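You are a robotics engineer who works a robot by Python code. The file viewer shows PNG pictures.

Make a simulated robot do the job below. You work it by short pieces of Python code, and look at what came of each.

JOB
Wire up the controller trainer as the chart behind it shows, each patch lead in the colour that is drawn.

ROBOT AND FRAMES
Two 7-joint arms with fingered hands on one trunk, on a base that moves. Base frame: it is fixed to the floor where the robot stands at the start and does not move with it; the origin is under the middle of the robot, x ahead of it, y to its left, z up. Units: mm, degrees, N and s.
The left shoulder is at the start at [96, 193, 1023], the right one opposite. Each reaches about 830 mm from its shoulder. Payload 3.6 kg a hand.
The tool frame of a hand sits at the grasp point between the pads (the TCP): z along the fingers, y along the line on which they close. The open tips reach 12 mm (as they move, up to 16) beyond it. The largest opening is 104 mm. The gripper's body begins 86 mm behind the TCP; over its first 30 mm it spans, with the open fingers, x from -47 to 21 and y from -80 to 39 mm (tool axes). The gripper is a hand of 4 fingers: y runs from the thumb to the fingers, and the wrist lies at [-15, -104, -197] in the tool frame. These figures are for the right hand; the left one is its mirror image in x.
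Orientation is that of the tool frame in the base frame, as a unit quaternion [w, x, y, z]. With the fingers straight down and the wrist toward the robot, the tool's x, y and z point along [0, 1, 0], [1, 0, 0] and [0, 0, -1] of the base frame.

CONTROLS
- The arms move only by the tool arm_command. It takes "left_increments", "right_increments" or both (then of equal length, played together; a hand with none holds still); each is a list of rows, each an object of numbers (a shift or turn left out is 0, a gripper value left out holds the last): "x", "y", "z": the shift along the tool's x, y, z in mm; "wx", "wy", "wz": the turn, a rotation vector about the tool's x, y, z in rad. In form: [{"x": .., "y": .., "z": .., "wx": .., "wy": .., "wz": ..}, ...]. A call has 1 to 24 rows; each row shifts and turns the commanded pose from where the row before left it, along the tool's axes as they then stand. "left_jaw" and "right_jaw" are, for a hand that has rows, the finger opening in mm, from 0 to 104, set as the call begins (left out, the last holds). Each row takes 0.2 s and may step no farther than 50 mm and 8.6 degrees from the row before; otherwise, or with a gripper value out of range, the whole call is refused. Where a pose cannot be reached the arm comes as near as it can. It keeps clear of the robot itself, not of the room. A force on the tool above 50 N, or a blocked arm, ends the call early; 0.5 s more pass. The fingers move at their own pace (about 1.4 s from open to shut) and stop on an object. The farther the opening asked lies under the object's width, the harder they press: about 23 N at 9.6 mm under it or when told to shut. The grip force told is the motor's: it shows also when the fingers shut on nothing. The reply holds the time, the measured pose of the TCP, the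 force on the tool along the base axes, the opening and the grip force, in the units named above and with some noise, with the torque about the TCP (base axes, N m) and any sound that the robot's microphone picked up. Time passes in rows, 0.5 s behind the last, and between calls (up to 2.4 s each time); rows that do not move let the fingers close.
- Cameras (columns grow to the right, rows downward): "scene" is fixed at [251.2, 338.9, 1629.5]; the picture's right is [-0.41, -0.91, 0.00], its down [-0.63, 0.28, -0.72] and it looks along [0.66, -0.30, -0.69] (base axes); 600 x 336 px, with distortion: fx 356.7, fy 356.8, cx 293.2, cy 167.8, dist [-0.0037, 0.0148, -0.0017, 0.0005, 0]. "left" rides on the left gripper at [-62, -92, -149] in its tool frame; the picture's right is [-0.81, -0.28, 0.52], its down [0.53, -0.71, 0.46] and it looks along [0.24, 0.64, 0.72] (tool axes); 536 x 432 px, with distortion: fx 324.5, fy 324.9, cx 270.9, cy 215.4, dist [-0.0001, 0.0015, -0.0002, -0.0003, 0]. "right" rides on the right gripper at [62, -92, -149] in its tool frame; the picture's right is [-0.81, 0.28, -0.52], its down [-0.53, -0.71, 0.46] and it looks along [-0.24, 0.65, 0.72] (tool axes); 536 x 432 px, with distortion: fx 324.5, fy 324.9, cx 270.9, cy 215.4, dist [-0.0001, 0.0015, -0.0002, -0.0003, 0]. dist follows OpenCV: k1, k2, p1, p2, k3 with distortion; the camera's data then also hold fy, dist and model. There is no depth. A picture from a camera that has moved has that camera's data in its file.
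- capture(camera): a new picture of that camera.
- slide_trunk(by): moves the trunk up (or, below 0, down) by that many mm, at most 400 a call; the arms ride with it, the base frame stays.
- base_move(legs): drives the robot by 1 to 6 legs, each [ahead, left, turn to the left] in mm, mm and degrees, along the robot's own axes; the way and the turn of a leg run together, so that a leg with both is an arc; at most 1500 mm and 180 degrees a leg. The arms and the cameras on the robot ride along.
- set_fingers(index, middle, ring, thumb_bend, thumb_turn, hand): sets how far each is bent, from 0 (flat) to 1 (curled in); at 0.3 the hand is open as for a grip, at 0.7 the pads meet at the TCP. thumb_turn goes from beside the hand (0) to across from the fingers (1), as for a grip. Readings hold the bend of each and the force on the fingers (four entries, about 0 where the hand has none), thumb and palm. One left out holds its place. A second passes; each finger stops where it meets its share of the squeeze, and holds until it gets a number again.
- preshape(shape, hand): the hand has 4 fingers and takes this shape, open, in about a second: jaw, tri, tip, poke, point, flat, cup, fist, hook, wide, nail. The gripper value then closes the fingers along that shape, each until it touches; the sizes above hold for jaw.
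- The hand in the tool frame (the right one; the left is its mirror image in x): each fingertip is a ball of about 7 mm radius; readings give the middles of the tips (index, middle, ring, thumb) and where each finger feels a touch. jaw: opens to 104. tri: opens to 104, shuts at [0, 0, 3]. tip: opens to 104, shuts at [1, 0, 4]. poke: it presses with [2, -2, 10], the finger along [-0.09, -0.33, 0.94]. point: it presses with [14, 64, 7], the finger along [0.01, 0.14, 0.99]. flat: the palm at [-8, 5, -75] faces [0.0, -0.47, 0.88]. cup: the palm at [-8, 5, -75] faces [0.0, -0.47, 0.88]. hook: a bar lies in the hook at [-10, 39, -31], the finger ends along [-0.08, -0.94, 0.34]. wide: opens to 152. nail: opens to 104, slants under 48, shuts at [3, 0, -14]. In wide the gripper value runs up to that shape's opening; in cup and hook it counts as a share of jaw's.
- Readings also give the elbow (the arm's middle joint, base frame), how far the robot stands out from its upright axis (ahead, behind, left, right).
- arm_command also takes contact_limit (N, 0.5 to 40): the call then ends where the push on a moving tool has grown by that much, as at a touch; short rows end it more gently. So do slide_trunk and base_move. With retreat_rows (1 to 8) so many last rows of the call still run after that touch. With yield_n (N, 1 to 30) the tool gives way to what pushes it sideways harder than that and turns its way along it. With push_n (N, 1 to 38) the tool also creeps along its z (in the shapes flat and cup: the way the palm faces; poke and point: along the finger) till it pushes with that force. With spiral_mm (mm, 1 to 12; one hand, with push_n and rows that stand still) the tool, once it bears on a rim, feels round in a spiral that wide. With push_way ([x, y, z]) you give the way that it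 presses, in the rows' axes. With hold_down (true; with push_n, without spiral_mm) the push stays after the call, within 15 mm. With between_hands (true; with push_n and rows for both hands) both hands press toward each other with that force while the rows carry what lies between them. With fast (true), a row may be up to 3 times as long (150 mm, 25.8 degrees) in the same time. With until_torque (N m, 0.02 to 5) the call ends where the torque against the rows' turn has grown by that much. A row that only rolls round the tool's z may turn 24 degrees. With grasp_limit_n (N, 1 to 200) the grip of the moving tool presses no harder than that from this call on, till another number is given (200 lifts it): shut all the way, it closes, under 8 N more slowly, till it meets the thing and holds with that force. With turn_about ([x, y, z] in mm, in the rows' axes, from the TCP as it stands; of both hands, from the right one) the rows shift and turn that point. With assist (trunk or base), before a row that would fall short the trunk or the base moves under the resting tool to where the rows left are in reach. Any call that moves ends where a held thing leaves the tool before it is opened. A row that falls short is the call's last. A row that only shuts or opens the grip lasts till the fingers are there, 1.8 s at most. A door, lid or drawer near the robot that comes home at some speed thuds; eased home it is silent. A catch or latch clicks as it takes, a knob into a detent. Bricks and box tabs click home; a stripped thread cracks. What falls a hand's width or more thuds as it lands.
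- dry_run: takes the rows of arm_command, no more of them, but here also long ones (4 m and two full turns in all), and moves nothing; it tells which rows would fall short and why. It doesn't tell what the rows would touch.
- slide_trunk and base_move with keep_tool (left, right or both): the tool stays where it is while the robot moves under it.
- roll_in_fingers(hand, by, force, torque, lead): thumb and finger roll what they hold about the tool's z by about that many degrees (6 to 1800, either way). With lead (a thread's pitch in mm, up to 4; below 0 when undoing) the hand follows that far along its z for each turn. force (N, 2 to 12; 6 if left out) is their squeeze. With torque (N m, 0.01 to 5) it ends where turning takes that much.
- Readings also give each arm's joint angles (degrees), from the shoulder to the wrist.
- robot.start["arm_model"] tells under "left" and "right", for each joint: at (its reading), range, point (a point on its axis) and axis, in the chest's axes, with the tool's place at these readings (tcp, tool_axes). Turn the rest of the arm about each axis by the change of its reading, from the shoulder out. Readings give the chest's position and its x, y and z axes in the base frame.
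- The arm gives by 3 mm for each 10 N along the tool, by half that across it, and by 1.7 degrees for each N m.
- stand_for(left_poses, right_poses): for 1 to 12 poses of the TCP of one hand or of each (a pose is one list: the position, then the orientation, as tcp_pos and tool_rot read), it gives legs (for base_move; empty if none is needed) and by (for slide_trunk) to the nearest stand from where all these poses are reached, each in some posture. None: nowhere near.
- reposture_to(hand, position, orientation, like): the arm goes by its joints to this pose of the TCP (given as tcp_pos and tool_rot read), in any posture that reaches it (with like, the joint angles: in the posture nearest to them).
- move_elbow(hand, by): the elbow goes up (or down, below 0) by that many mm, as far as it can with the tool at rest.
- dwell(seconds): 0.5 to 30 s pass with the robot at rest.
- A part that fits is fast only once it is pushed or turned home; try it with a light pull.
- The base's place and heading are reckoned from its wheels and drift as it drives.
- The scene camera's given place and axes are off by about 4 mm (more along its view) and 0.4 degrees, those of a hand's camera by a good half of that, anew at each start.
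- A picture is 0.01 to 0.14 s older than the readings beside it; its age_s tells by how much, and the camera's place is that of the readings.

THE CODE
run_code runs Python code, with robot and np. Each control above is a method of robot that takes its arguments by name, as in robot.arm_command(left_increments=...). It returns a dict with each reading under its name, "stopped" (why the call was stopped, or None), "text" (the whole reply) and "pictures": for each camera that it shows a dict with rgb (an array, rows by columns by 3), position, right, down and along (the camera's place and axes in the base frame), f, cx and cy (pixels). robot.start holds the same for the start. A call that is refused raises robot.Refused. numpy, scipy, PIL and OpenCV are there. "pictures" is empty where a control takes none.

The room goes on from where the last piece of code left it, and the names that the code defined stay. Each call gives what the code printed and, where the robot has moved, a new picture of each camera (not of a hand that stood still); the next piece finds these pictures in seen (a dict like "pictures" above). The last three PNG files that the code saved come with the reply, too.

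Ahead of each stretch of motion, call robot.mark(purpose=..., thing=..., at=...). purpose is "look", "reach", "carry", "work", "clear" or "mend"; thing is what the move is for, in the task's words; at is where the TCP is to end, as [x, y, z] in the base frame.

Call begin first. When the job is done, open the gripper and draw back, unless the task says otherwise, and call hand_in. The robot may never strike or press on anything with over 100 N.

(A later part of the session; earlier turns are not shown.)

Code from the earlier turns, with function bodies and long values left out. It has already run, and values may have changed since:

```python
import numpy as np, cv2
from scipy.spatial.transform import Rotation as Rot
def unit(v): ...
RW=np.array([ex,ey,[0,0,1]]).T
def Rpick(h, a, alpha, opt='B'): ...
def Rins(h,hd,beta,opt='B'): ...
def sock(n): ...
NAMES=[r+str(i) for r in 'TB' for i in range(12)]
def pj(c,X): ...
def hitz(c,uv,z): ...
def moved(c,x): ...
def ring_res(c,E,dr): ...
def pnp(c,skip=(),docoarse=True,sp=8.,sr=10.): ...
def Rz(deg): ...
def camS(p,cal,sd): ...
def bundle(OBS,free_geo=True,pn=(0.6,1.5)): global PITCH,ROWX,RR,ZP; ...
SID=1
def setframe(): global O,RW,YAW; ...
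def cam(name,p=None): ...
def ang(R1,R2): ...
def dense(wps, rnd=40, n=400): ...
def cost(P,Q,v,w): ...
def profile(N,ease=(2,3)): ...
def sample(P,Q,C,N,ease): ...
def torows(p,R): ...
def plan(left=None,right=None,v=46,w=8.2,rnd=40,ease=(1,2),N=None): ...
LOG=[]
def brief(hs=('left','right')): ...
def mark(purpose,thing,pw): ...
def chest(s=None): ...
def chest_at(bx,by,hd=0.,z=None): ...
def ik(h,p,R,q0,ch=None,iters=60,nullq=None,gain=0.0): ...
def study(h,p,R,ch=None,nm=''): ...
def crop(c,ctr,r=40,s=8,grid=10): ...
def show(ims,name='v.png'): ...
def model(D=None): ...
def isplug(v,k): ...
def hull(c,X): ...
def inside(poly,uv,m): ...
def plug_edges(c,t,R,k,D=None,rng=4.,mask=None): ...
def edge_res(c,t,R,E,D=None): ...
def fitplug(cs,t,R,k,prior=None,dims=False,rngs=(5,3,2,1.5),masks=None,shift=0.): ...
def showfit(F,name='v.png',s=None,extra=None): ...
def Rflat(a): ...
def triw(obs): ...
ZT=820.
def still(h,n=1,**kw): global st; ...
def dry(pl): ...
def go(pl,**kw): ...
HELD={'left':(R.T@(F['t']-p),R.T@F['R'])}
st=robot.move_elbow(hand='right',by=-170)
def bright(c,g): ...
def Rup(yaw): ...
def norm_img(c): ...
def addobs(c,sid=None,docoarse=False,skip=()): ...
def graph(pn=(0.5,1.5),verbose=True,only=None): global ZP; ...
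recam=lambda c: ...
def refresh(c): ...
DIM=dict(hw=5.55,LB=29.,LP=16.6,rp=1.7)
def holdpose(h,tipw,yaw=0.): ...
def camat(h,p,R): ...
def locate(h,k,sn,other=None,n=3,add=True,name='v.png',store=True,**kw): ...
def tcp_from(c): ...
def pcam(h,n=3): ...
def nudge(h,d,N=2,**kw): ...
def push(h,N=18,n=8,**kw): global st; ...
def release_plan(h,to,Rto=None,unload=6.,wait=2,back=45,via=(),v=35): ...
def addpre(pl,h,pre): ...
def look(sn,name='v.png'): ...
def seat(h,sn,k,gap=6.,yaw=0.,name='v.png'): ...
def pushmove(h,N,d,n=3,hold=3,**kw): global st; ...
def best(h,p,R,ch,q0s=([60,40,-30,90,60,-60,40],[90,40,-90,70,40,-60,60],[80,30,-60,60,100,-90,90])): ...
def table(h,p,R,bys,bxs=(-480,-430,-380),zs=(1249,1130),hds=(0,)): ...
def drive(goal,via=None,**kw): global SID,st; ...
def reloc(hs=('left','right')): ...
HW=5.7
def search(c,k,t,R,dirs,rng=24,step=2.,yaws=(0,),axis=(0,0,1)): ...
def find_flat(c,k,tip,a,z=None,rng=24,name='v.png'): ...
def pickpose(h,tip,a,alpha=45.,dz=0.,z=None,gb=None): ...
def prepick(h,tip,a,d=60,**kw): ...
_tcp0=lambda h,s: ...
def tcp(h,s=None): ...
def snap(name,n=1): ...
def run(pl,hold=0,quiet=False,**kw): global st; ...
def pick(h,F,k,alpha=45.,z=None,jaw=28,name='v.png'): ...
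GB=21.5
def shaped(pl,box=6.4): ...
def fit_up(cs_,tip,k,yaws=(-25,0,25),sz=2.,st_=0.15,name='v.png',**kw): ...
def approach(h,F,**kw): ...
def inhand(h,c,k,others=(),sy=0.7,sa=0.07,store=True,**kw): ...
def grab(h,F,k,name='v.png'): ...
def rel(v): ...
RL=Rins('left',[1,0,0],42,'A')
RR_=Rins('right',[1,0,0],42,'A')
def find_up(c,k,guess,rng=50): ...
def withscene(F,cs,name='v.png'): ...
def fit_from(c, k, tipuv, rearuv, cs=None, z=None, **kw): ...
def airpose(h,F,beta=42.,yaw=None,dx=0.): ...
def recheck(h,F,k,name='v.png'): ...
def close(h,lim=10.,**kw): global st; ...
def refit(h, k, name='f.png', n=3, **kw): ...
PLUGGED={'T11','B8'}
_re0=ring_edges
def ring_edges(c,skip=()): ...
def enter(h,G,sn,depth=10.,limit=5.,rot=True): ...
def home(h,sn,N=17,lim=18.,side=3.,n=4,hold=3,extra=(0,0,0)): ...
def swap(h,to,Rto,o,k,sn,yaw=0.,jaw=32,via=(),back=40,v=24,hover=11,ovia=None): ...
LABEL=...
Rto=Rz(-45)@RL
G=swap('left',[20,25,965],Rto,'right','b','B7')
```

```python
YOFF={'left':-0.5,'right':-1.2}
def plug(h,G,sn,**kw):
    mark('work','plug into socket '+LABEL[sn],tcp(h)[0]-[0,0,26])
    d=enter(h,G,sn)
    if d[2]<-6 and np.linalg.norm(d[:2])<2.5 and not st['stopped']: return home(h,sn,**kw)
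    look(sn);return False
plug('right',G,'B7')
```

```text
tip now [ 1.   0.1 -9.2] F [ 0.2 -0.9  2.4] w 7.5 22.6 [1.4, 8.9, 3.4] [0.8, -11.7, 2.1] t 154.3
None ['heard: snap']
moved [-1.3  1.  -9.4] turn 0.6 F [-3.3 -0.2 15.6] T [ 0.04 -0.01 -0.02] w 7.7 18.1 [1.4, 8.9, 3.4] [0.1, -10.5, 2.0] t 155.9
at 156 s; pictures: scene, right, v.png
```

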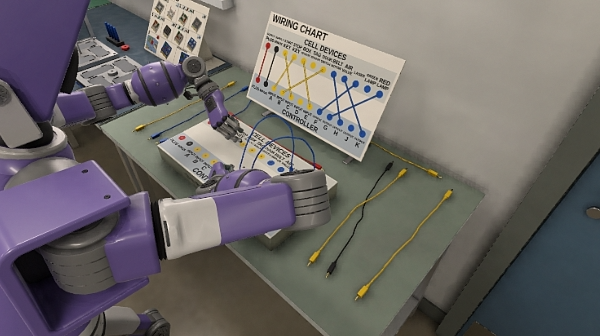

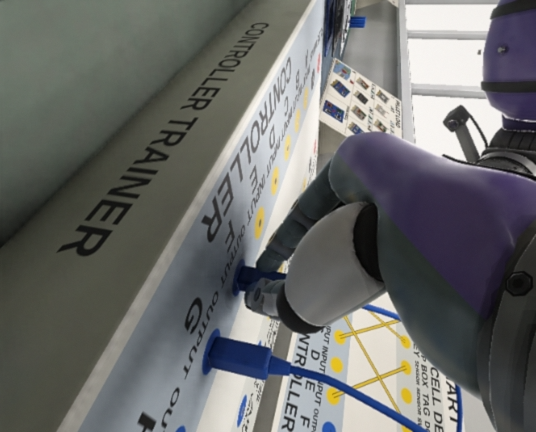

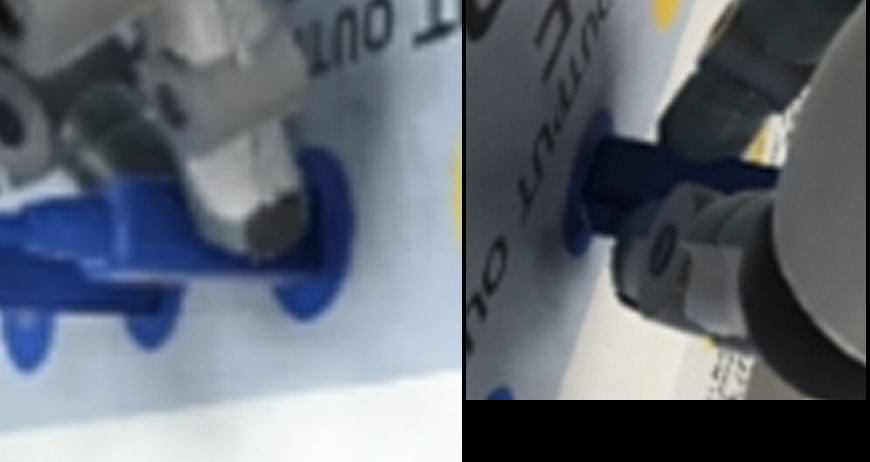

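```python
def Rhang(h,theta,yaw=0.):
    # theta 0: as picked (pin toward -X, level); 90: pin down
    return Rz(yaw)@Rins(h,[1,0,0],theta-45,'A')@np.eye(3) if False else Rz(yaw)@Rot.from_rotvec(np.radians(theta)*np.array([0,-1.,0])).as_matrix()@Rpick(h,[-1,0,0],45,'A')
print(Rhang('right',90).round(2),Rins('right',[1,0,0],45,'A').round(2))
q0s=([60,40,-30,90,60,-60,40],[130,50,-90,110,80,-60,100],[120,30,-120,100,20,-60,50],[150,80,-100,100,80,-80,60])
for th,z in((0,1252),(30,1287),(45,1303),(70,1331),(90,1352)):
    row=[]
    for x,y in((-150,330),(-150,430),(-150,520),(-80,430),(-220,430)):
        b=best('right',[x,y,z],Rhang('right',th),chest_at(-450,430),q0s);row.append('%3d %s'%(b[0],b[1].round().astype(int)) if b else '   -   ')
    print(th,' | '.join(row))
```

```text
[[-0.71  0.    0.71]
 [ 0.    1.    0.  ]
 [-0.71  0.   -0.71]] [[-0.71  0.    0.71]
 [ 0.    1.    0.  ]
 [-0.71  0.   -0.71]]
0  15 [100  42 -50 102 143 -99   4] |  21 [100  26 -50  99 134 -93  12] |  26 [102  12 -53  92 127 -89  14] |  14 [ 105   21  -55   79  134 -100    0] |  28 [ 96  28 -45 116 133 -87  24]
30  21 [117  47 -52 110 135 -94  -4] |  26 [118  30 -53 108 126 -88   6] |  30 [120  15 -57 100 118 -84  10] |  23 [119  27 -58  92 124 -92  -7] |  23 [117  30 -48 121 127 -85  19]
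45  23 [123  49 -51 116 130 -91  -7] |  28 [125  32 -54 113 120 -86   5] |  32 [127  17 -58 105 112 -83  10] |  27 [124  30 -59 100 118 -88  -8] |  20 [126  31 -47 124 123 -85  18]
70  18 [130  52 -46 126 120 -87  -9] |  21 [134  33 -52 123 108 -84   4] |  29 [137  17 -57 115  99 -83  11] |  31 [131  33 -57 113 105 -83  -8] |  13 [138  31 -46 130 113 -86  18]
90   9 [133  55 -41 135 110 -84 -11] |  12 [139  34 -50 132  97 -85   5] |  20 [142  17 -57 123  86 -85  12] |  20 [133  35 -55 124  91 -81  -7] |   7 [146  30 -44 136 104 -89  18]
at 156 s; pictures: none, as the robot has not moved
```

```python
def release(h,to,Rto=None,other=None,jaw=34,via=(),back=42,v=30,thing='patch lead'):
    pre,wp=release_plan(h,to,Rto,via=via,back=back);kw={h:wp}
    if other: kw['left' if h=='right' else 'right']=other
    pl=plan(**kw,v=v,rnd=25,ease=(1,2))
    if not dry(pl): raise RuntimeError('reach')
    mark('clear',thing,to);run(addpre(pl,h,pre),**{h+'_jaw':jaw})
release('right',[-135,-50,965],RR_,other=[([-30,130,975],Rz(-25)@RL)],thing='blue lead LASER to F')
graph(verbose=True)
mark('reach','next blue lead',[-80,385,880])
drive([-450,440,0]);reloc()
```

```text
left p [-28.7 130.9 973.6] err [ 1.3  0.9 -1.4] 0.3 F [-0.6  0.   0.7] w 29.4 g 0.1 q [  51   65  -33   98  115  -62 -120] t 158.0
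right p [-133.5  -50.3  963.3] err [ 1.5 -0.3 -1.7] 0.5 F [ 0.5  0.2 -0.2] w 35.5 g 0.1 q [ 114   22 -121  133   11  -56   40] t 158.0
ZP 880.0430127686676 0.41100891172935905 
 {'left': array([-0.05,  0.4 ,  5.61,  2.76, -0.27,  3.76]), 'right': array([-0.1 , -1.11, -0.28, -3.07,  2.22, -0.99]), 'scene': array([-0.12, -0.09, -5.94,  7.43,  2.87,  3.48])} 
 [0.4  0.38 0.37 0.78 0.55 0.59 0.39 0.3  0.4  0.79 0.57 0.6 ]
{3: array([1055.47,  140.  ,  -69.28])} chi [2.0, 2.0, 1.9, 1.8, 1.4, 5.0, 1.1, 2.5, 1.5, 1.4, 1.4, 1.8, 1.4, 1.5]
drive None [-453.1  449.9   -0. ] t 163.2 []
left (15, array([-0.8,  0.9,  1. ,  0.7, -0.5,  3.4]), np.float64(0.25))
no rings
right None
{4: array([1054.91,  142.18,  -69.46])} chi [1.4]
base [-452.3  448.2    0.2]
at 163 s; pictures: scene, right, left
```

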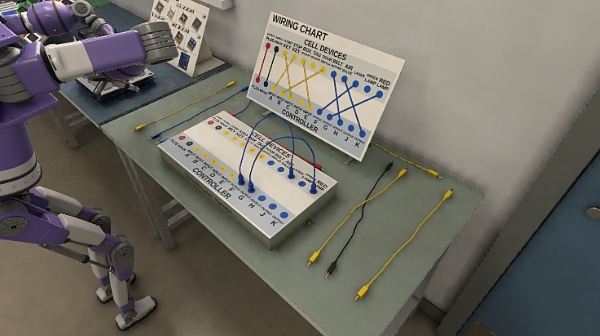

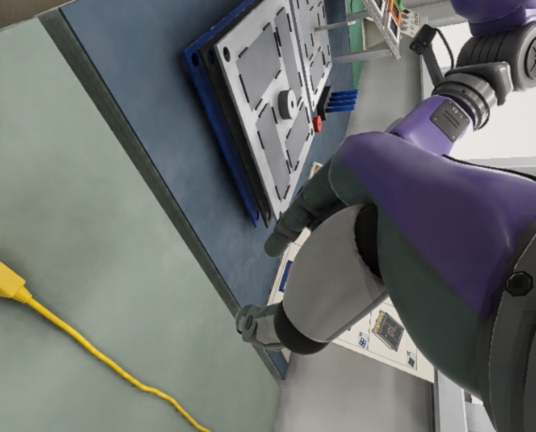

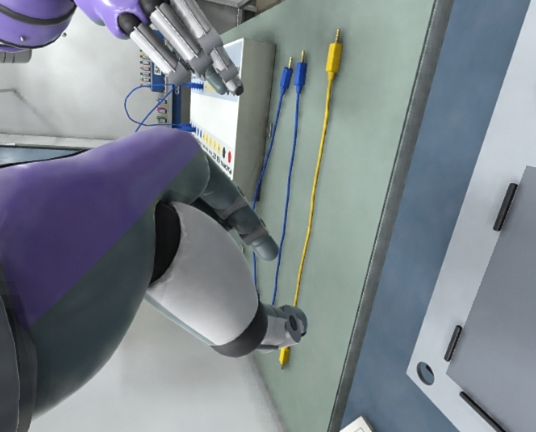

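```python
cl=norm_img(snap('left',3))
for uv in((290.5,58),(303,51),(338,29)): print(hitz(cl,uv,ZT+HW))
t3=hitz(cl,(303,51),ZT+HW);a3=t3-hitz(cl,(300,88),ZT+HW);print(a3)
tg=prepick('right',t3,a3)
pl=plan(right=[(tg[0]+[0,30,70],Rhang('right',30)),tg],left=[([-60,640,960],Rz(-12)@RL)],v=36,ease=(1,3));print(pl['N'],dry(pl))
mark('reach','near plug of the next blue lead',pickpose('right',t3,a3)[0])
go(pl,hold=1,right_jaw=40)
cr=norm_img(snap('right',3));F=find_flat(cr,'b',t3,a3,rng=14)
```

```text
[-111.96  348.11  825.7 ]
[-118.6   387.65  825.7 ]
[-135.35  471.43  825.7 ]
[-47.71  -6.58   0.  ]
13 True
left p [-61.9 638.  960.5] err [-1.9 -2.   0.5] 0.4 F [ 0.4  0.3 -0.5] w 29.4 g 0.0 q [ 32  83 -36 131  94 -26 -88] t 167.2
right p [-56.4 367.3 879. ] err [-1.7  0.5 -0.7] 0.4 F [ 0.5 -0.6  0. ] w 39.6 g 0.1 q [ 83  23 -84  54 124 -94 -57] t 167.2
score 0.97 tip [-124.6  387.5  825.7] dir -179.0 [91] [93]
at 167 s; pictures: scene, right, left, v.png
```

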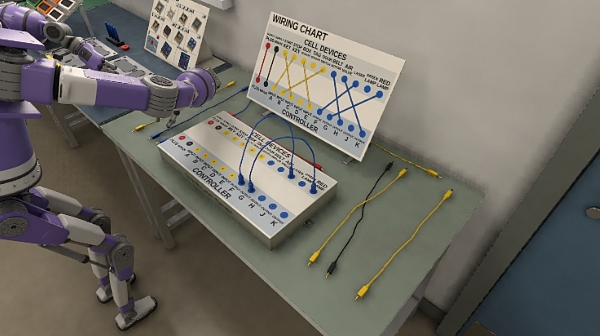

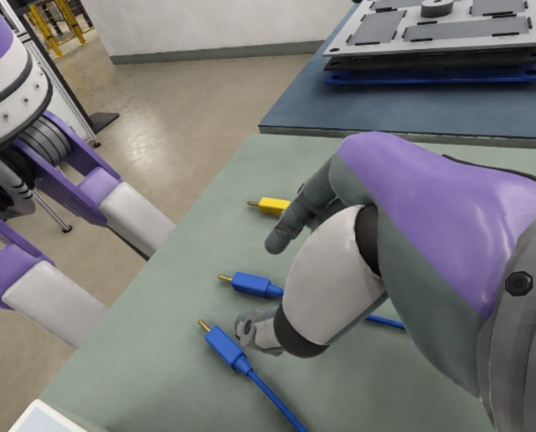

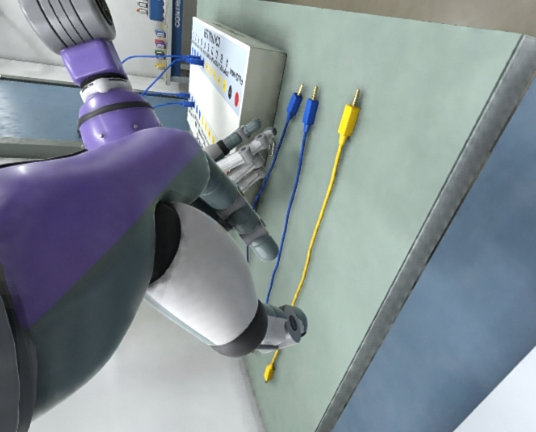

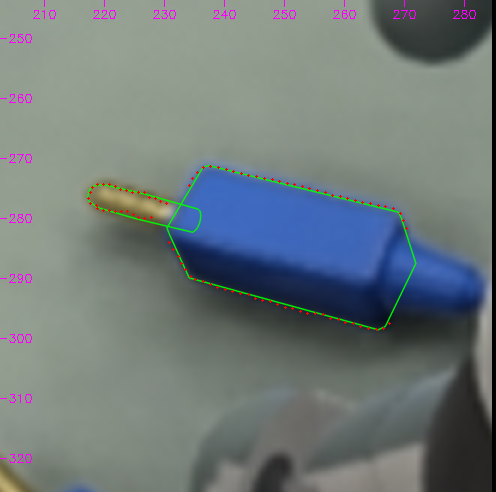

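```python
cr=norm_img(snap('right',3));F=find_flat(cr,'b',F['tip'],F['R'][:,2],rng=4,name=None)
G=pick('right',F,'b',jaw=25)
```

```text
score 0.98 tip [-124.7  387.5  825.7] dir -179.0 [92] [94]
right p [-84.1 390.3 837.1] err [-0.1  1.8 -1.4] 0.1 F [ 0.7  0.2 -0.4] w 22.3 g 0.1 q [ 78  26 -86  62 124 -82 -52] t 168.5
STOPPED stopped in row 4 (right hand): the force on the tool changed by as much as was asked; the 
right p [-83.9 390.8 831.4] err [0.2 0.5 2.9] 0.3 F [-0.4 -0.3  0.5] w 22.8 g 0.0 q [ 78  25 -86  60 124 -82 -53] t 169.9
touch [None, None, None, array([-88.7, 369.2, 819.6])] tips [array([-86.9, 409.5, 828.9]), array([-86.9, 370.6, 830.2])]
close None w 9.2 g 4.3 tips [0.9, 11.4, 4.0] [0.6, -12.5, 3.3] F [0.6 0.4 0.7] t 171.4
right tip in hand [24.8  0.6 30.6] beta 44.0 skew 0.3 (tips 2.0) roll -0.0 pinch in plug [ -1.5  -0.9 -19.5] [80] [89] tipW [-122.6  389.9  827.3] axis [-1.   -0.01]
at 171 s; pictures: scene, right, v.png
```

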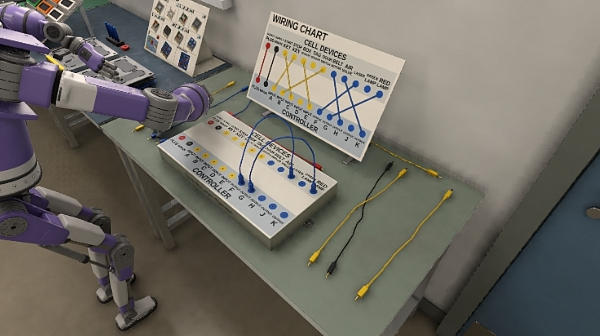

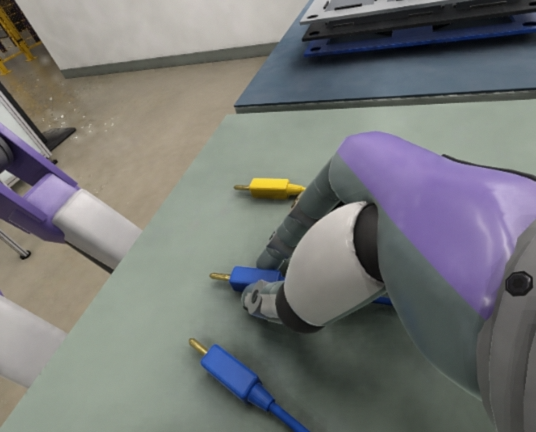

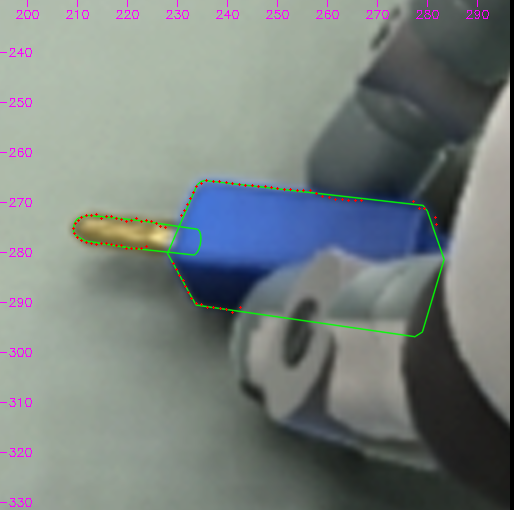

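```python
def hangplan(h,top,Rtop,o,opose,ovia=(),n1=12,n2=9,slow=42,wait=5):
    p,R=tcp(h);top=np.array(top,float)
    P,Q=dense([(p,R),(p+[0,0,25],R),(top-[0,0,slow],Rtop)],20);C=cost(P,Q,46,8)
    v=np.r_[0.15,0.4,0.75,np.ones(n1-6),0.8,0.5,0.28];s=np.r_[0,np.cumsum(v)];s=s/s[-1]*C[-1]
    pp=np.stack([np.interp(s,C,P[:,i]) for i in range(3)],1);RR=Rot.from_quat(np.stack([np.interp(s,C,Q[:,i]) for i in range(4)],1)).as_matrix()
    u=np.linspace(1,0.12,n2);u=np.cumsum(u)/u.sum();pp=np.vstack([pp,pp[-1]+u[:,None]*[0,0,slow]]);RR=np.concatenate([RR,[Rtop]*n2])
    N=n1+n2;po=plan(**{o:list(ovia)+[opose]},N=N-wait,ease=(2,3));a,b=po[o+'_path']
    a=np.vstack([[a[0]]*wait,a]);b=np.concatenate([[b[0]]*wait,b])
    return {'N':N,h:torows(pp,RR),h+'_path':(pp,RR),o:torows(a,b),o+'_path':(a,b)}
print(robot.dwell(seconds=0.5)['right_grasp_force'])
pl=hangplan('right',[-110,410,1254],Rhang('right',0),'left',([-95,455,870],RL),n1=13)
mark('carry','blue lead',[-110,410,1254]);go(pl,left_jaw=50)
cl=norm_img(snap('left',1));cs=snap('scene',1)
```

```text
4.7
left p [-95.  456.3 869.2] err [-0.   1.3 -0.8] 0.2 F [-0.3  0.2 -0.4] w 47.9 g 0.0 q [ 22  34 -47 132  14 -53 -44] t 176.8
right p [-111.6  409.8 1254.6] err [-1.6 -0.2  0.6] 0.3 F [-0.   0.2 -0.5] w 8.1 g 4.1 q [114  35 -70  91 147 -92  -5] t 176.8
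at 178 s; pictures: scene, right, left
```

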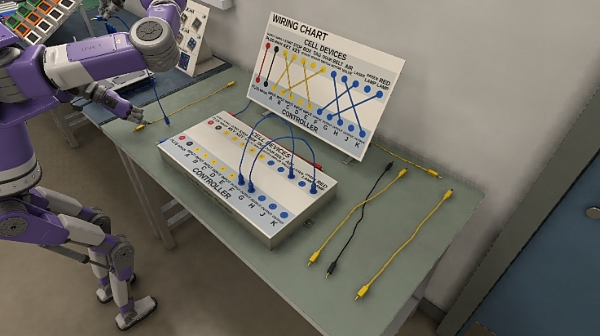

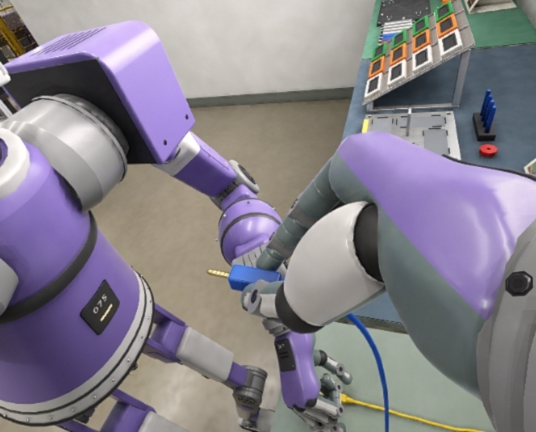

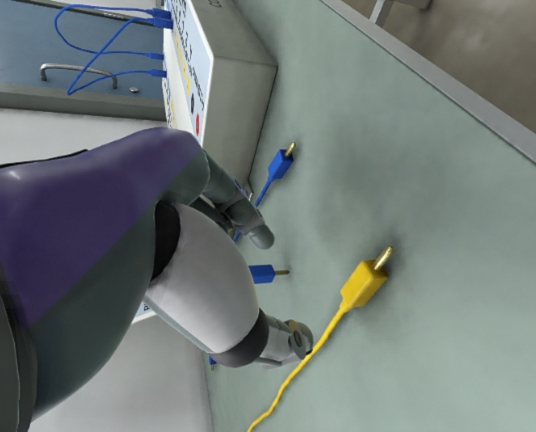

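```python
cl=norm_img(snap('left',3));cs=snap('scene',3)
t0=hitz(cl,(290,272),ZT+0.3);print(t0,pj(cs,t0));F=fit_up([cl],t0,'b',name=None,rngs=(6,4,3,2,1.5));withscene(F,cs)
```

```text
[-22.29 406.05 820.3 ] [168.82 126.45]
tip [-21.8 405.2 820.6] axis [ 0.05 -0.01] yaw 3 [40] [40] 38.3
tip [-21.7 405.1 820.5] axis [ 0.05 -0.01] yaw 3 [40] [40] 38.2
tip [-21.8 405.2 820.6] axis [ 0.05 -0.01] yaw 3 [40] [40] 38.4
at 178 s; pictures: v.png
```

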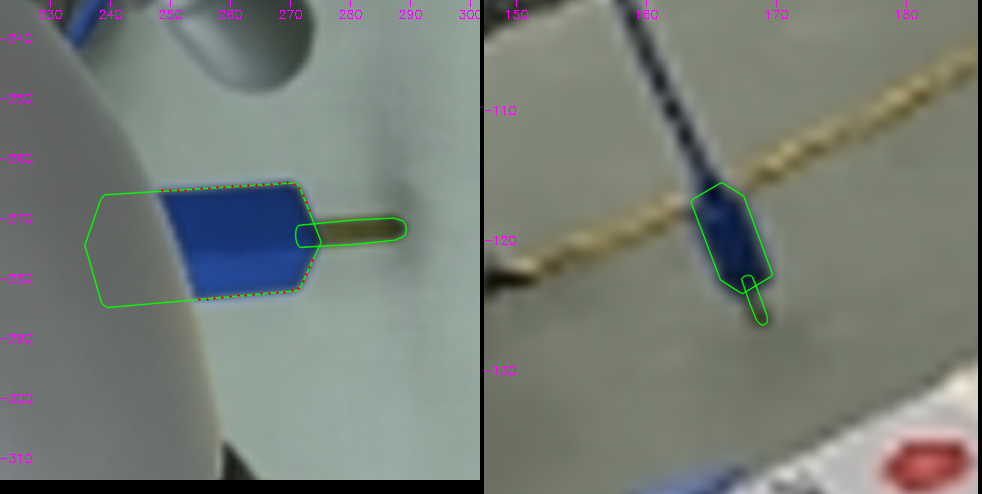

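```python
def airgrab(h,F,k,thing):
    mark('reach',thing,airpose(h,F)[0]);approach(h,F);G=recheck(h,F,k,name='r.png');p,R=tcp(h);hd=unit(np.cross(R[:,1],G['R'][:,2]))
    if abs(G['d']@hd)>2.0 or abs(G['d']@G['R'][:,2])>3:
        print('correcting');go(plan(**{h:[(p+G['d'],R)]},N=2,ease=(0,0)),quiet=True);snap(h)
    return grab(h,G,k)
G=airgrab('left',F,'b','hanging plug of the blue lead')
close('right');GR=refit('right','b')
```

```text
left p [-27.8 402.2 859.6] err [-1.5 -3.  -1.6] 0.3 F [-0.2  0.2 -0.1] w 44.2 g 0.2 q [ 31  21 -49 117  11 -52 -45] t 180.0
tip [-25.4 406.4 820.9] axis [ 0.02 -0.01] yaw 3 [95, 39] [95, 39] want-have [-0.3  3.1  1.9]
close None w 2.7 g 9.6 tips [-0.8, 5.2, 4.5] [1.1, -15.6, 3.4] F [ 0.2 -0.1 -0.3] t 184.9
left tip in hand [-25.8  -6.   28. ] beta 43.7 skew -2.6 (tips 3.1) roll 1.8 pinch in plug [  2.2  -0.9 -18.7] [66] [66] tipW [-27.3 408.8 821.5] axis [0.02 0.03]
close None w 6.3 g 4.7 tips [0.6, 9.4, 4.5] [0.9, -13.9, 4.1] F [ 0.4 -0.5 -0.3] t 186.2
right tip in hand [29.1  0.6 25.6] beta 52.3 skew 2.9 (tips 3.0) roll 0.9 pinch in plug [  0.5  -1.  -19. ] [49] [59] tipW [-150.9  408.5 1256.9] axis [-0.99  0.05]
at 186 s; pictures: scene, left, r.png, v.png, f.png
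```

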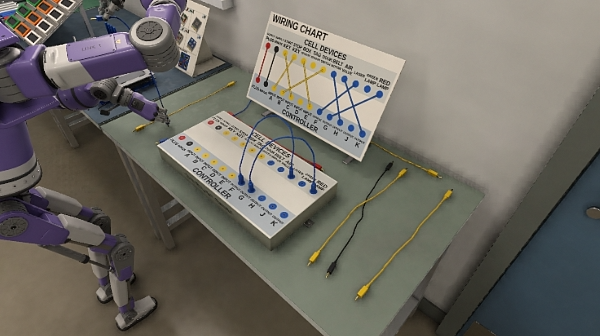

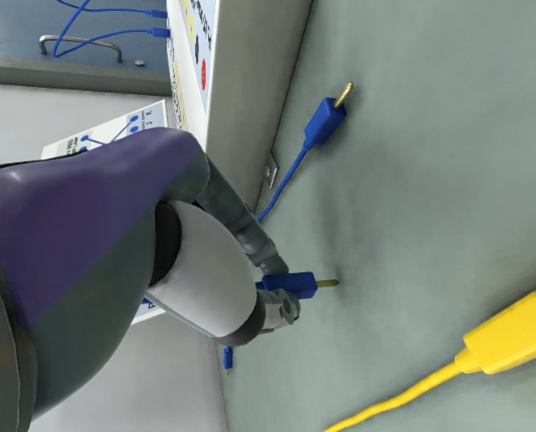

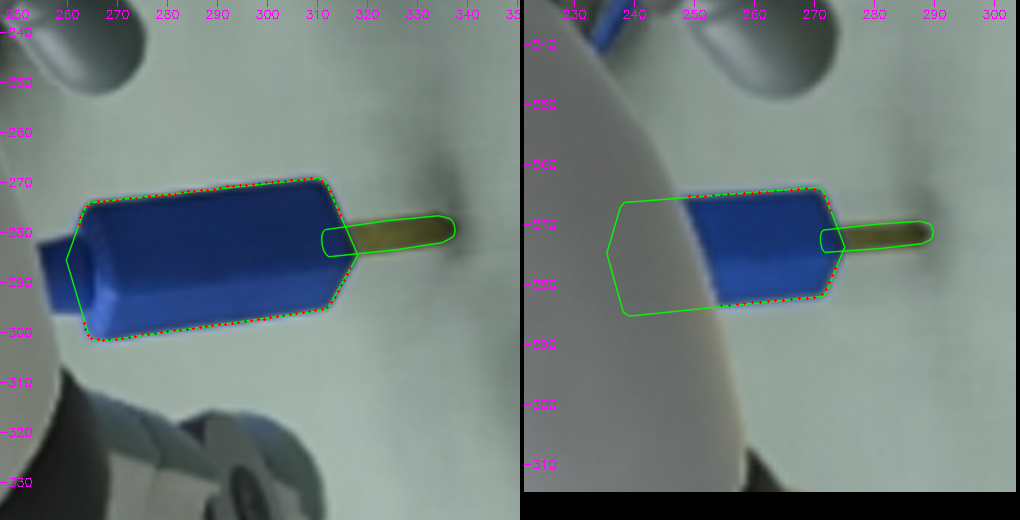

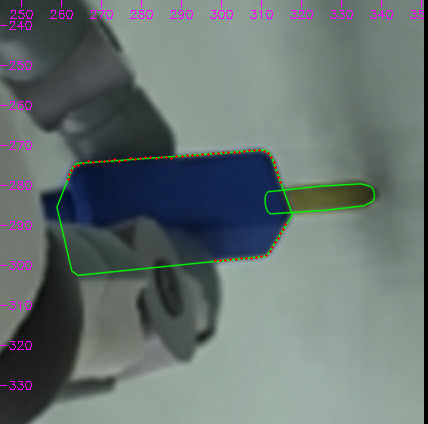

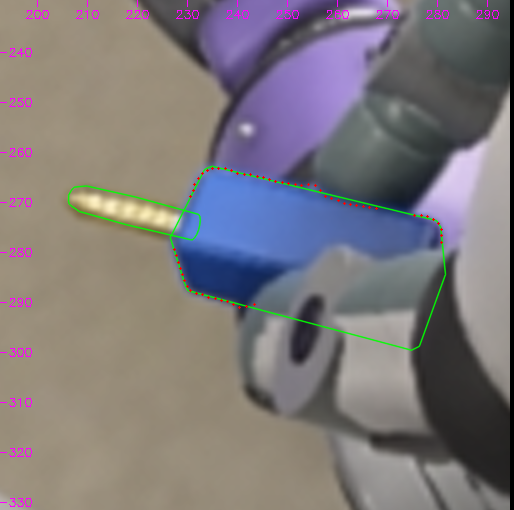

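```python
close('right',16.)
p,R=tcp('left')
tl=holdpose('left',rel([560,110,955]),yaw=-45);tr=holdpose('right',rel([412,15,948]),yaw=-10)
pl=plan(left=[(p+[35,15,75],Rz(-10)@RL),tl],right=[(rel([370,-10,1150]),Rhang('right',55)),tr],v=36,ease=(2,3));print(pl['N'])
mark('carry','blue lead to the trainer',tl[0])
go(pl)
print(st['left_fingertips'],st['right_fingertips'])
```

```text
close None w 7.9 g 7.1 tips [1.6, 10.5, 4.5] [0.2, -12.0, 3.6] F [-1.2 -0.3 -0.5] t 187.0
15
STOPPED stopped in row 13 (left hand): the held thing left the tool; the commanded pose is now the
['heard: thud']
left p [ 76.6 518.3 977.8] err [-27.3 -38.7 -15.5] 9.8 F [ 0.1 -1.5 -0.4] w 0.0 g 0.0 q [  64   38  -40   93   97  -69 -108] t 190.4
right p [ -63.5  452.8 1062.3] err [-20.9 -13.2  75.6] 20.5 F [-0.4 -0.2  0.4] w 7.8 g 16.0 q [109  40 -88 140  52 -66  12] t 190.4
[[-3.0, 3.8, 3.4], [8.7, -4.7, -46.9], [24.5, -6.6, -56.0], [0.7, -9.1, 2.1]] [[1.6, 10.5, 4.5], [-8.1, -2.7, -58.9], [-24.4, -4.0, -65.2], [1.4, -10.9, 2.8]]
at 191 s; pictures: scene, right, left
```

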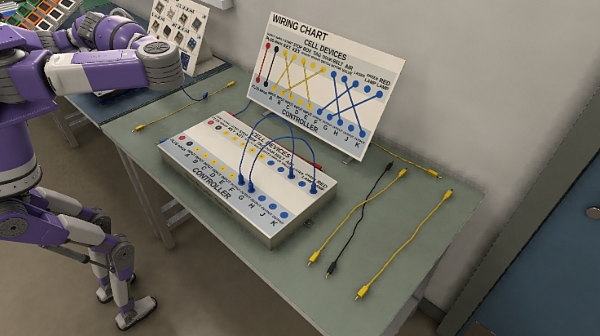

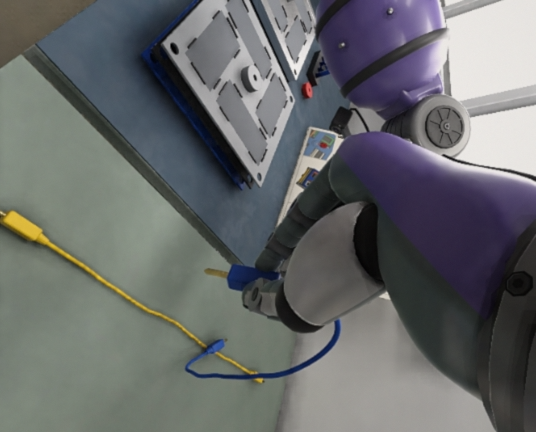

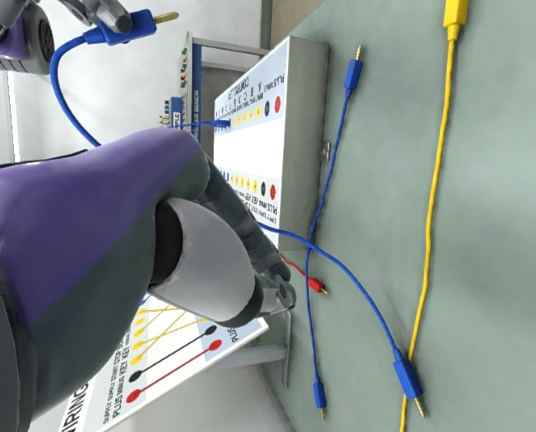

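```python
p,R=tcp('right');top=np.array([-110,405,1254.]);Rt=Rhang('right',0)
pl=hangplan('right',top,Rt,'left',([-95,458,870],RL),ovia=[([0,545,925],Rz(-15)@RL)],n1=11,n2=9,wait=0)
mark('mend','blue lead that slipped from the left pinch',top);go(pl,left_jaw=50,grasp_limit_n=10)
cl=norm_img(snap('left',1))
```

```text
Traceback (most recent call last):
  File "code86", line 3, in <module>
    pl=hangplan('right',top,Rt,'left',([-95,458,870],RL),ovia=[([0,545,925],Rz(-15)@RL)],n1=11,n2=9,wait=0)
  File "code82", line 9, in hangplan
    a=np.vstack([[a[0]]*wait,a]);b=np.concatenate([[b[0]]*wait,b])
ValueError: all the input array dimensions except for the concatenation axis must match exactly, but along dimension 1, the array at index 0 has size 0 and the array at index 1 has size 3
at 191 s; pictures: none, as the robot has not moved
```

```python
def hangplan(h,top,Rtop,o,opose,ovia=(),n1=12,n2=9,slow=42,wait=5,via=()):
    p,R=tcp(h);top=np.array(top,float)
    P,Q=dense([(p,R),(p+[0,0,25],R)]+list(via)+[(top-[0,0,slow],Rtop)],20);C=cost(P,Q,46,8)
    v=np.r_[0.15,0.4,0.75,np.ones(n1-6),0.8,0.5,0.28];s=np.r_[0,np.cumsum(v)];s=s/s[-1]*C[-1]
    pp=np.stack([np.interp(s,C,P[:,i]) for i in range(3)],1);RR=Rot.from_quat(np.stack([np.interp(s,C,Q[:,i]) for i in range(4)],1)).as_matrix()
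    u=np.linspace(1,0.12,n2);u=np.cumsum(u)/u.sum();pp=np.vstack([pp,pp[-1]+u[:,None]*[0,0,slow]]);RR=np.concatenate([RR,[Rtop]*n2])
    N=n1+n2;po=plan(**{o:list(ovia)+[opose]},N=N-wait,ease=(2,3));a,b=po[o+'_path'];ix=[0]*wait+list(range(len(a)));a=a[ix];b=b[ix]
    print('max row cost %.2f'%np.diff(s).max())
    return {'N':N,h:torows(pp,RR),h+'_path':(pp,RR),o:torows(a,b),o+'_path':(a,b)}
pl=hangplan('right',top,Rt,'left',([-95,458,870],RL),ovia=[([0,545,925],Rz(-15)@RL)],n1=13,n2=9,wait=0)
mark('mend','blue lead that slipped from the left pinch',top);go(pl,left_jaw=50,grasp_limit_n=10)
```

```text
max row cost 1.01
left p [-96.8 455.9 870.9] err [-1.8 -2.1  0.9] 0.3 F [ 0.3  0.1 -0.6] w 48.8 g 0.1 q [ 20  32 -44 133  16 -54 -47] t 196.4
right p [-110.   405.  1252.9] err [ 0.   0.  -1.1] 0.2 F [-0.1  0.9 -0.6] w 9.1 g 4.4 q [115  35 -70  90 147 -93  -5] t 196.4
at 197 s; pictures: scene, right, left
```

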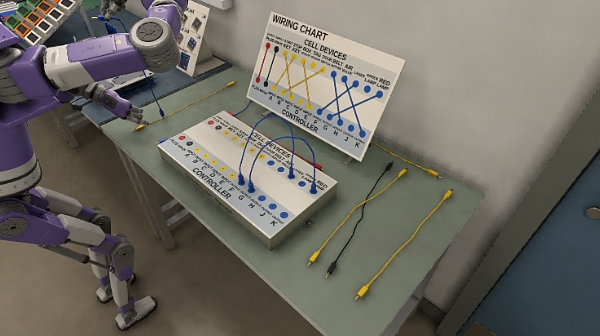

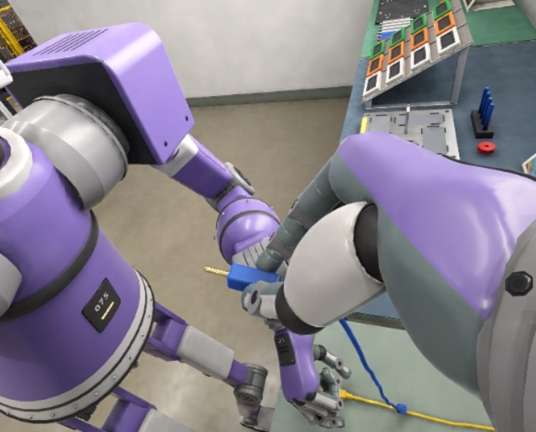

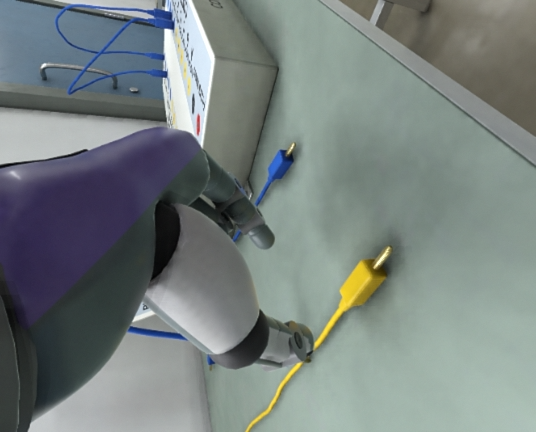

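```python
cs=snap('scene',4);cr=norm_img(snap('right',3));cl=norm_img(snap('left',3))
show([crop(cs,(162,112),18,14)[0],crop(cr,(400,405),25,10)[0],crop(cl,(290,345),45,6)[0]])
```

```text
at 198 s; pictures: v.png
```

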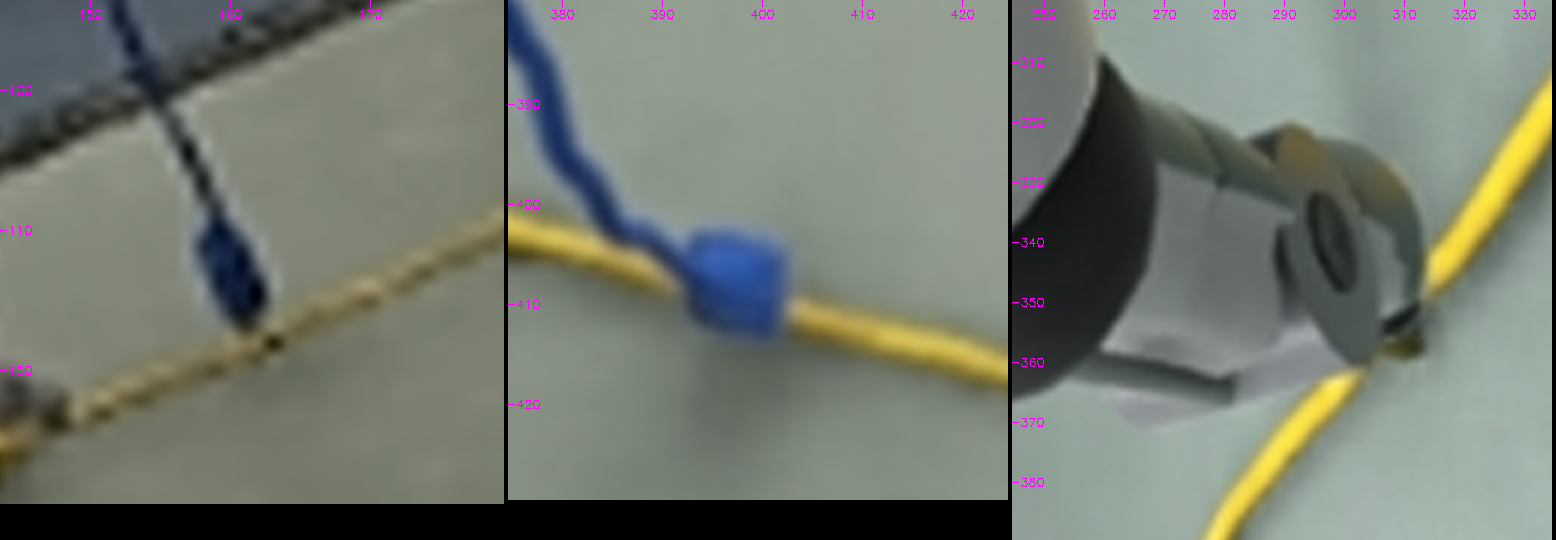

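```python
t0=hitz(cl,(313.3,357.3),ZT+0.3);print(t0,pj(cs,t0),pj(cr,t0))
Xr,e=triw([(cs,(158.8,109.3)),(cr,(396.5,407.5))]);print(Xr,e,np.linalg.norm(Xr-t0));ax=unit(t0-Xr);print(ax)
Rp_=Rot.from_rotvec(np.cross([0,0,-1.],ax)).as_matrix()@Rup(0)
F=dict(t=t0-DIM['LP']*ax,R=Rp_,tip=t0,cs=[cl])
p_g,R=airpose('left',F,yaw=0.);mark('mend','hanging plug of the blue lead',p_g)
go(plan(left=[(p_g+[-45,3,0],R),(p_g+[-22,6,0],R)],v=20,rnd=20,ease=(1,2)),left_jaw=44)
cl=norm_img(snap('left',3));F=fitplug([cl],F['t'],F['R'],'b',prior=lambda t,R:np.r_[(t+DIM['LP']*R[:,2]-t0)/[3,3,1.],(R[:2,2]-ax[:2])/0.15],rngs=(7,5,3,2,1.5))
print(F['tip'],F['R'][:,2],F['n'],F['nall']);withscene(F,cs)
```

```text
[-11.38 475.42 820.3 ] [161.43 117.81] [400.43 407.  ]
[-18.85 459.36 870.72] [0.9, 0.9] 53.44173841209069
[ 0.14  0.3  -0.94]
left p [-42.9 468.6 856.9] err [-1.5 -0.4 -1.5] 0.2 F [ 0.6 -0.2  0.1] w 44.3 g 0.1 q [ 29  26 -49 125   4 -65 -54] t 199.0
[-11.7  474.46 820.68] [ 0.16  0.29 -0.94] [87] [89]
at 199 s; pictures: scene, left, v.png
```

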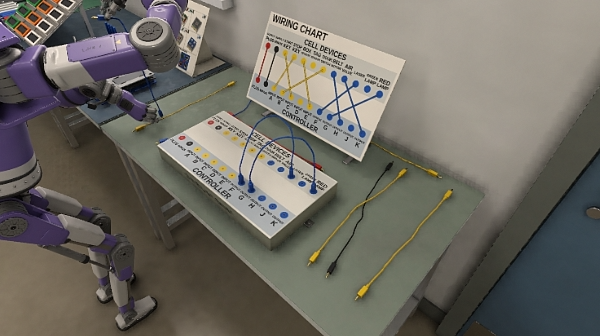

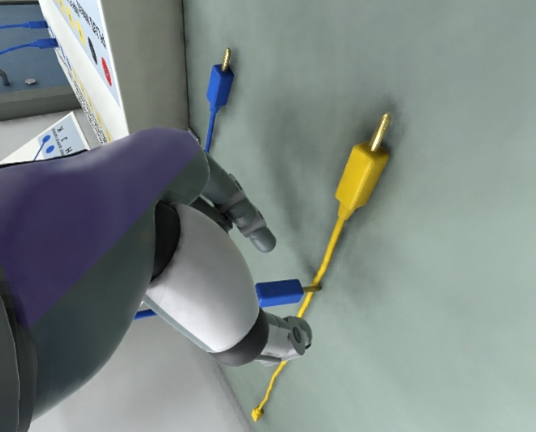

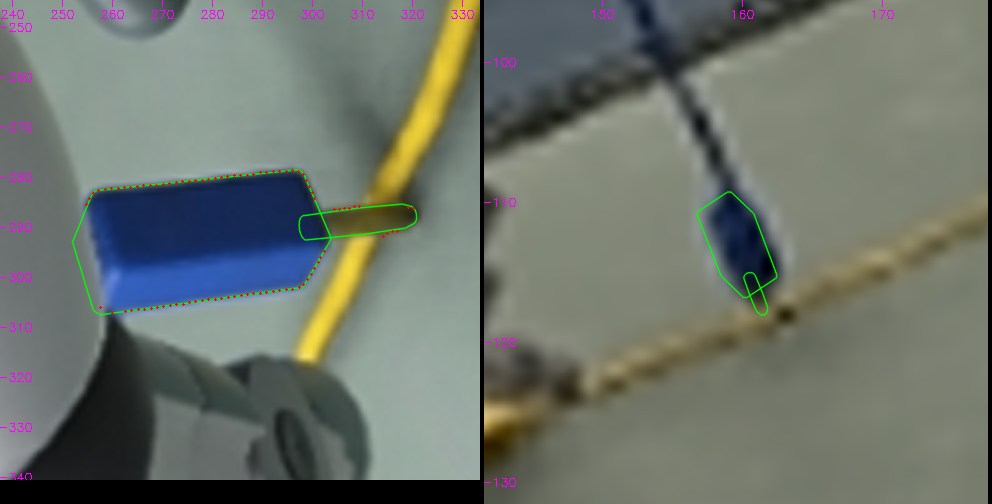

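```python
def close(h,lim=12.,jaw=0,n=1,**kw):
    global st
    st=robot.arm_command(**{h+'_increments':[dict(x=0.)]*n,h+'_jaw':jaw},grasp_limit_n=lim,**kw);LOG.append((SID,st))
    print('close',st['stopped'],'w',st[h+'_gripper_width'],'g',st[h+'_grasp_force'],'tips',st[h+'_fingertips'][0],st[h+'_fingertips'][3],st[h+'_bend'],st[h+'_finger forces'],'t',st['time'])
def grab(h,F,k,name='v.png',lim=12.,jaw=7.):
    p,R=tcp(h);close(h,lim,jaw);c=norm_img(snap(h,3))
    m=p+R@np.mean([st[h+'_fingertips'][i] for i in(0,3)],0);ax=F['R'][:,2];y=R[:,1];ax=unit(ax-y*(ax@y));yy=y*np.sign(F['R'][:,1]@y) if abs(F['R'][:,1]@y)>0.5 else y
    g=F['t']-GB*F['R'][:,2];g=g+y*((m-g)@y);Rp=np.array([np.cross(yy,ax),yy,ax]).T
    HELD[h]=(R.T@(g+GB*ax-p),R.T@Rp);G=inhand(h,c,k,rngs=(6,4,3,2,1.5))
    if name: showfit(G,name)
    return G
def bias(h,R,ax):
    hd=unit(R[:,2]-ax*(R[:,2]@ax));return -1.0*R[:,1]-1.0*hd
p_g,R=airpose('left',F);go(plan(left=[(p_g+bias('left',R,F['R'][:,2]),R)],v=10,ease=(1,2)),hold=1)
F2=recheck('left',F,'b',name='r.png');p,R=tcp('left');d=F2['d']+bias('left',R,F2['R'][:,2]);print(d)
if np.linalg.norm(d)>1.8: go(plan(left=[(p+d,R)],N=2,ease=(0,0)),quiet=True);snap('left')
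G=grab('left',F2,'b')
```

```text
left p [-20.4 464.1 856.9] err [ 1.3  0.6 -1.9] 0.4 F [-0.6 -0.5  0. ] w 44.3 g 0.1 q [ 30  24 -49 121   3 -62 -53] t 200.0
tip [-12.3 475.4 820.5] axis [0.16 0.29] yaw -1 [105, 88] [108, 90] want-have [ 0.3 -1.8  1. ]
[-0.77 -0.87  1.09]
close None w 10.2 g 9.8 tips [-2.1, 10.4, 4.2] [1.1, -11.8, 2.2] [0.68, 0.96, 0.99, 0.66, 1.0] [9.9, 0.0, 0.0, 0.0, 10.1, 0.1] t 202.2
left tip in hand [-26.5  -2.8  31.4] beta 47.2 skew -3.5 (tips 5.9) roll 0.1 pinch in plug [ -2.9  -0.2 -21.7] [78] [82] tipW [-13.7 479.5 819.7] axis [0.07 0.34]
at 204 s; pictures: scene, left, r.png, v.png
```

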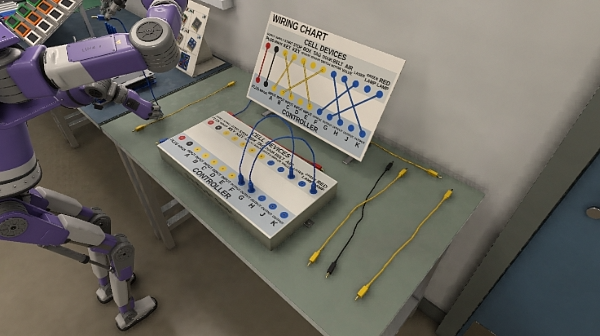

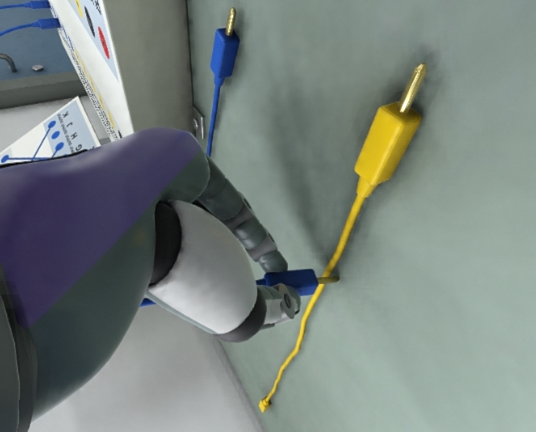

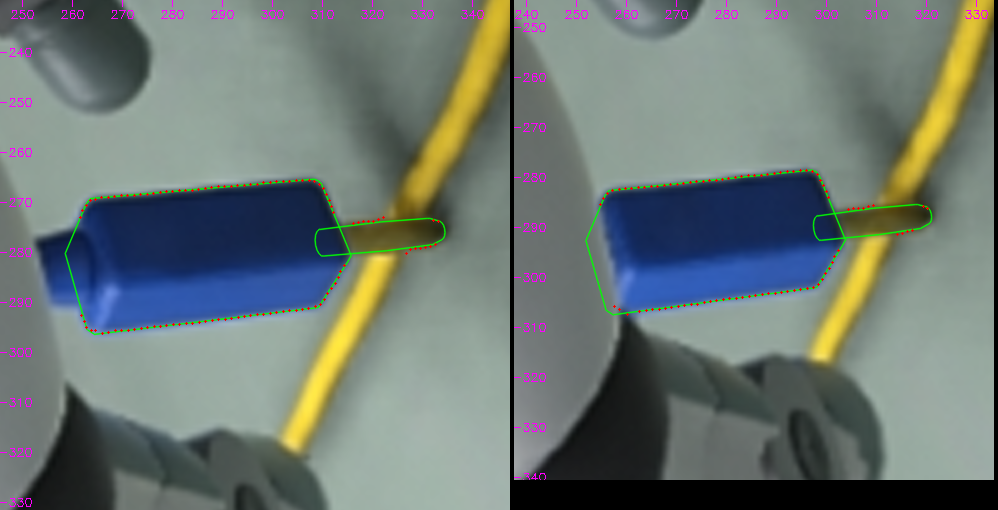

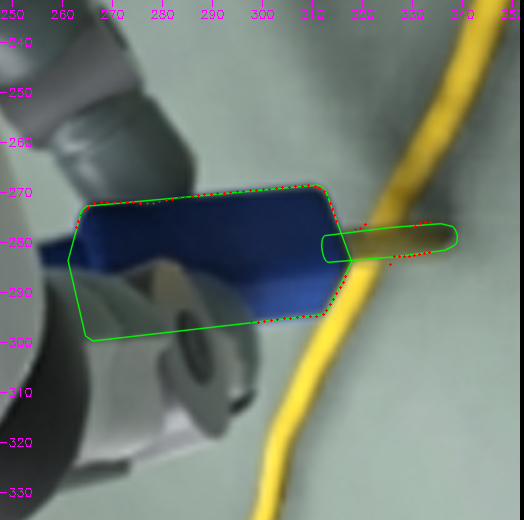

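```python
def status(hs=('left','right')):
    for h in hs: print(h,'w',st[h+'_gripper_width'],'g',st[h+'_grasp_force'],st[h+'_fingertips'][0],st[h+'_fingertips'][3],'touch',[st[h+'_touch'][i] for i in(0,3)] if h+'_touch' in st else None)
p,R=tcp('left')
tl=holdpose('left',rel([560,110,955]),yaw=-45)
pl=plan(left=[(p+[20,10,75],Rz(-10)@RL),tl],right=[(rel([375,10,1240]),Rhang('right',85))],v=24,w=7,ease=(2,3));print(pl['N'])
mark('carry','blue lead to the trainer',tl[0])
go(pl,grasp_limit_n=14);status()
```

```text
15
left p [103.  562.5 997.1] err [-0.6 -0.3  1.2] 0.1 F [ 0.3  0.1 -0.5] w 10.0 g 7.0 q [  69   35  -34   76  106  -85 -127] t 207.1
right p [ -76.6  459.  1238.1] err [ 0.8 -0.1 -1.9] 0.2 F [-0.2  0.1  1.2] w 7.7 g 6.1 q [132  41 -72 136  82 -67   2] t 207.1
left w 10.0 g 7.0 [-1.2, 10.0, 4.4] [-0.6, -11.4, 3.1] touch [[-0.8, 4.5, 4.5], [-1.5, -7.2, 3.3]]
right w 7.7 g 6.1 [1.2, 10.2, 4.3] [1.3, -11.9, 3.0] touch [[0.7, 4.7, 4.3], [0.4, -7.1, 3.0]]
at 207 s; pictures: scene, right, left
```

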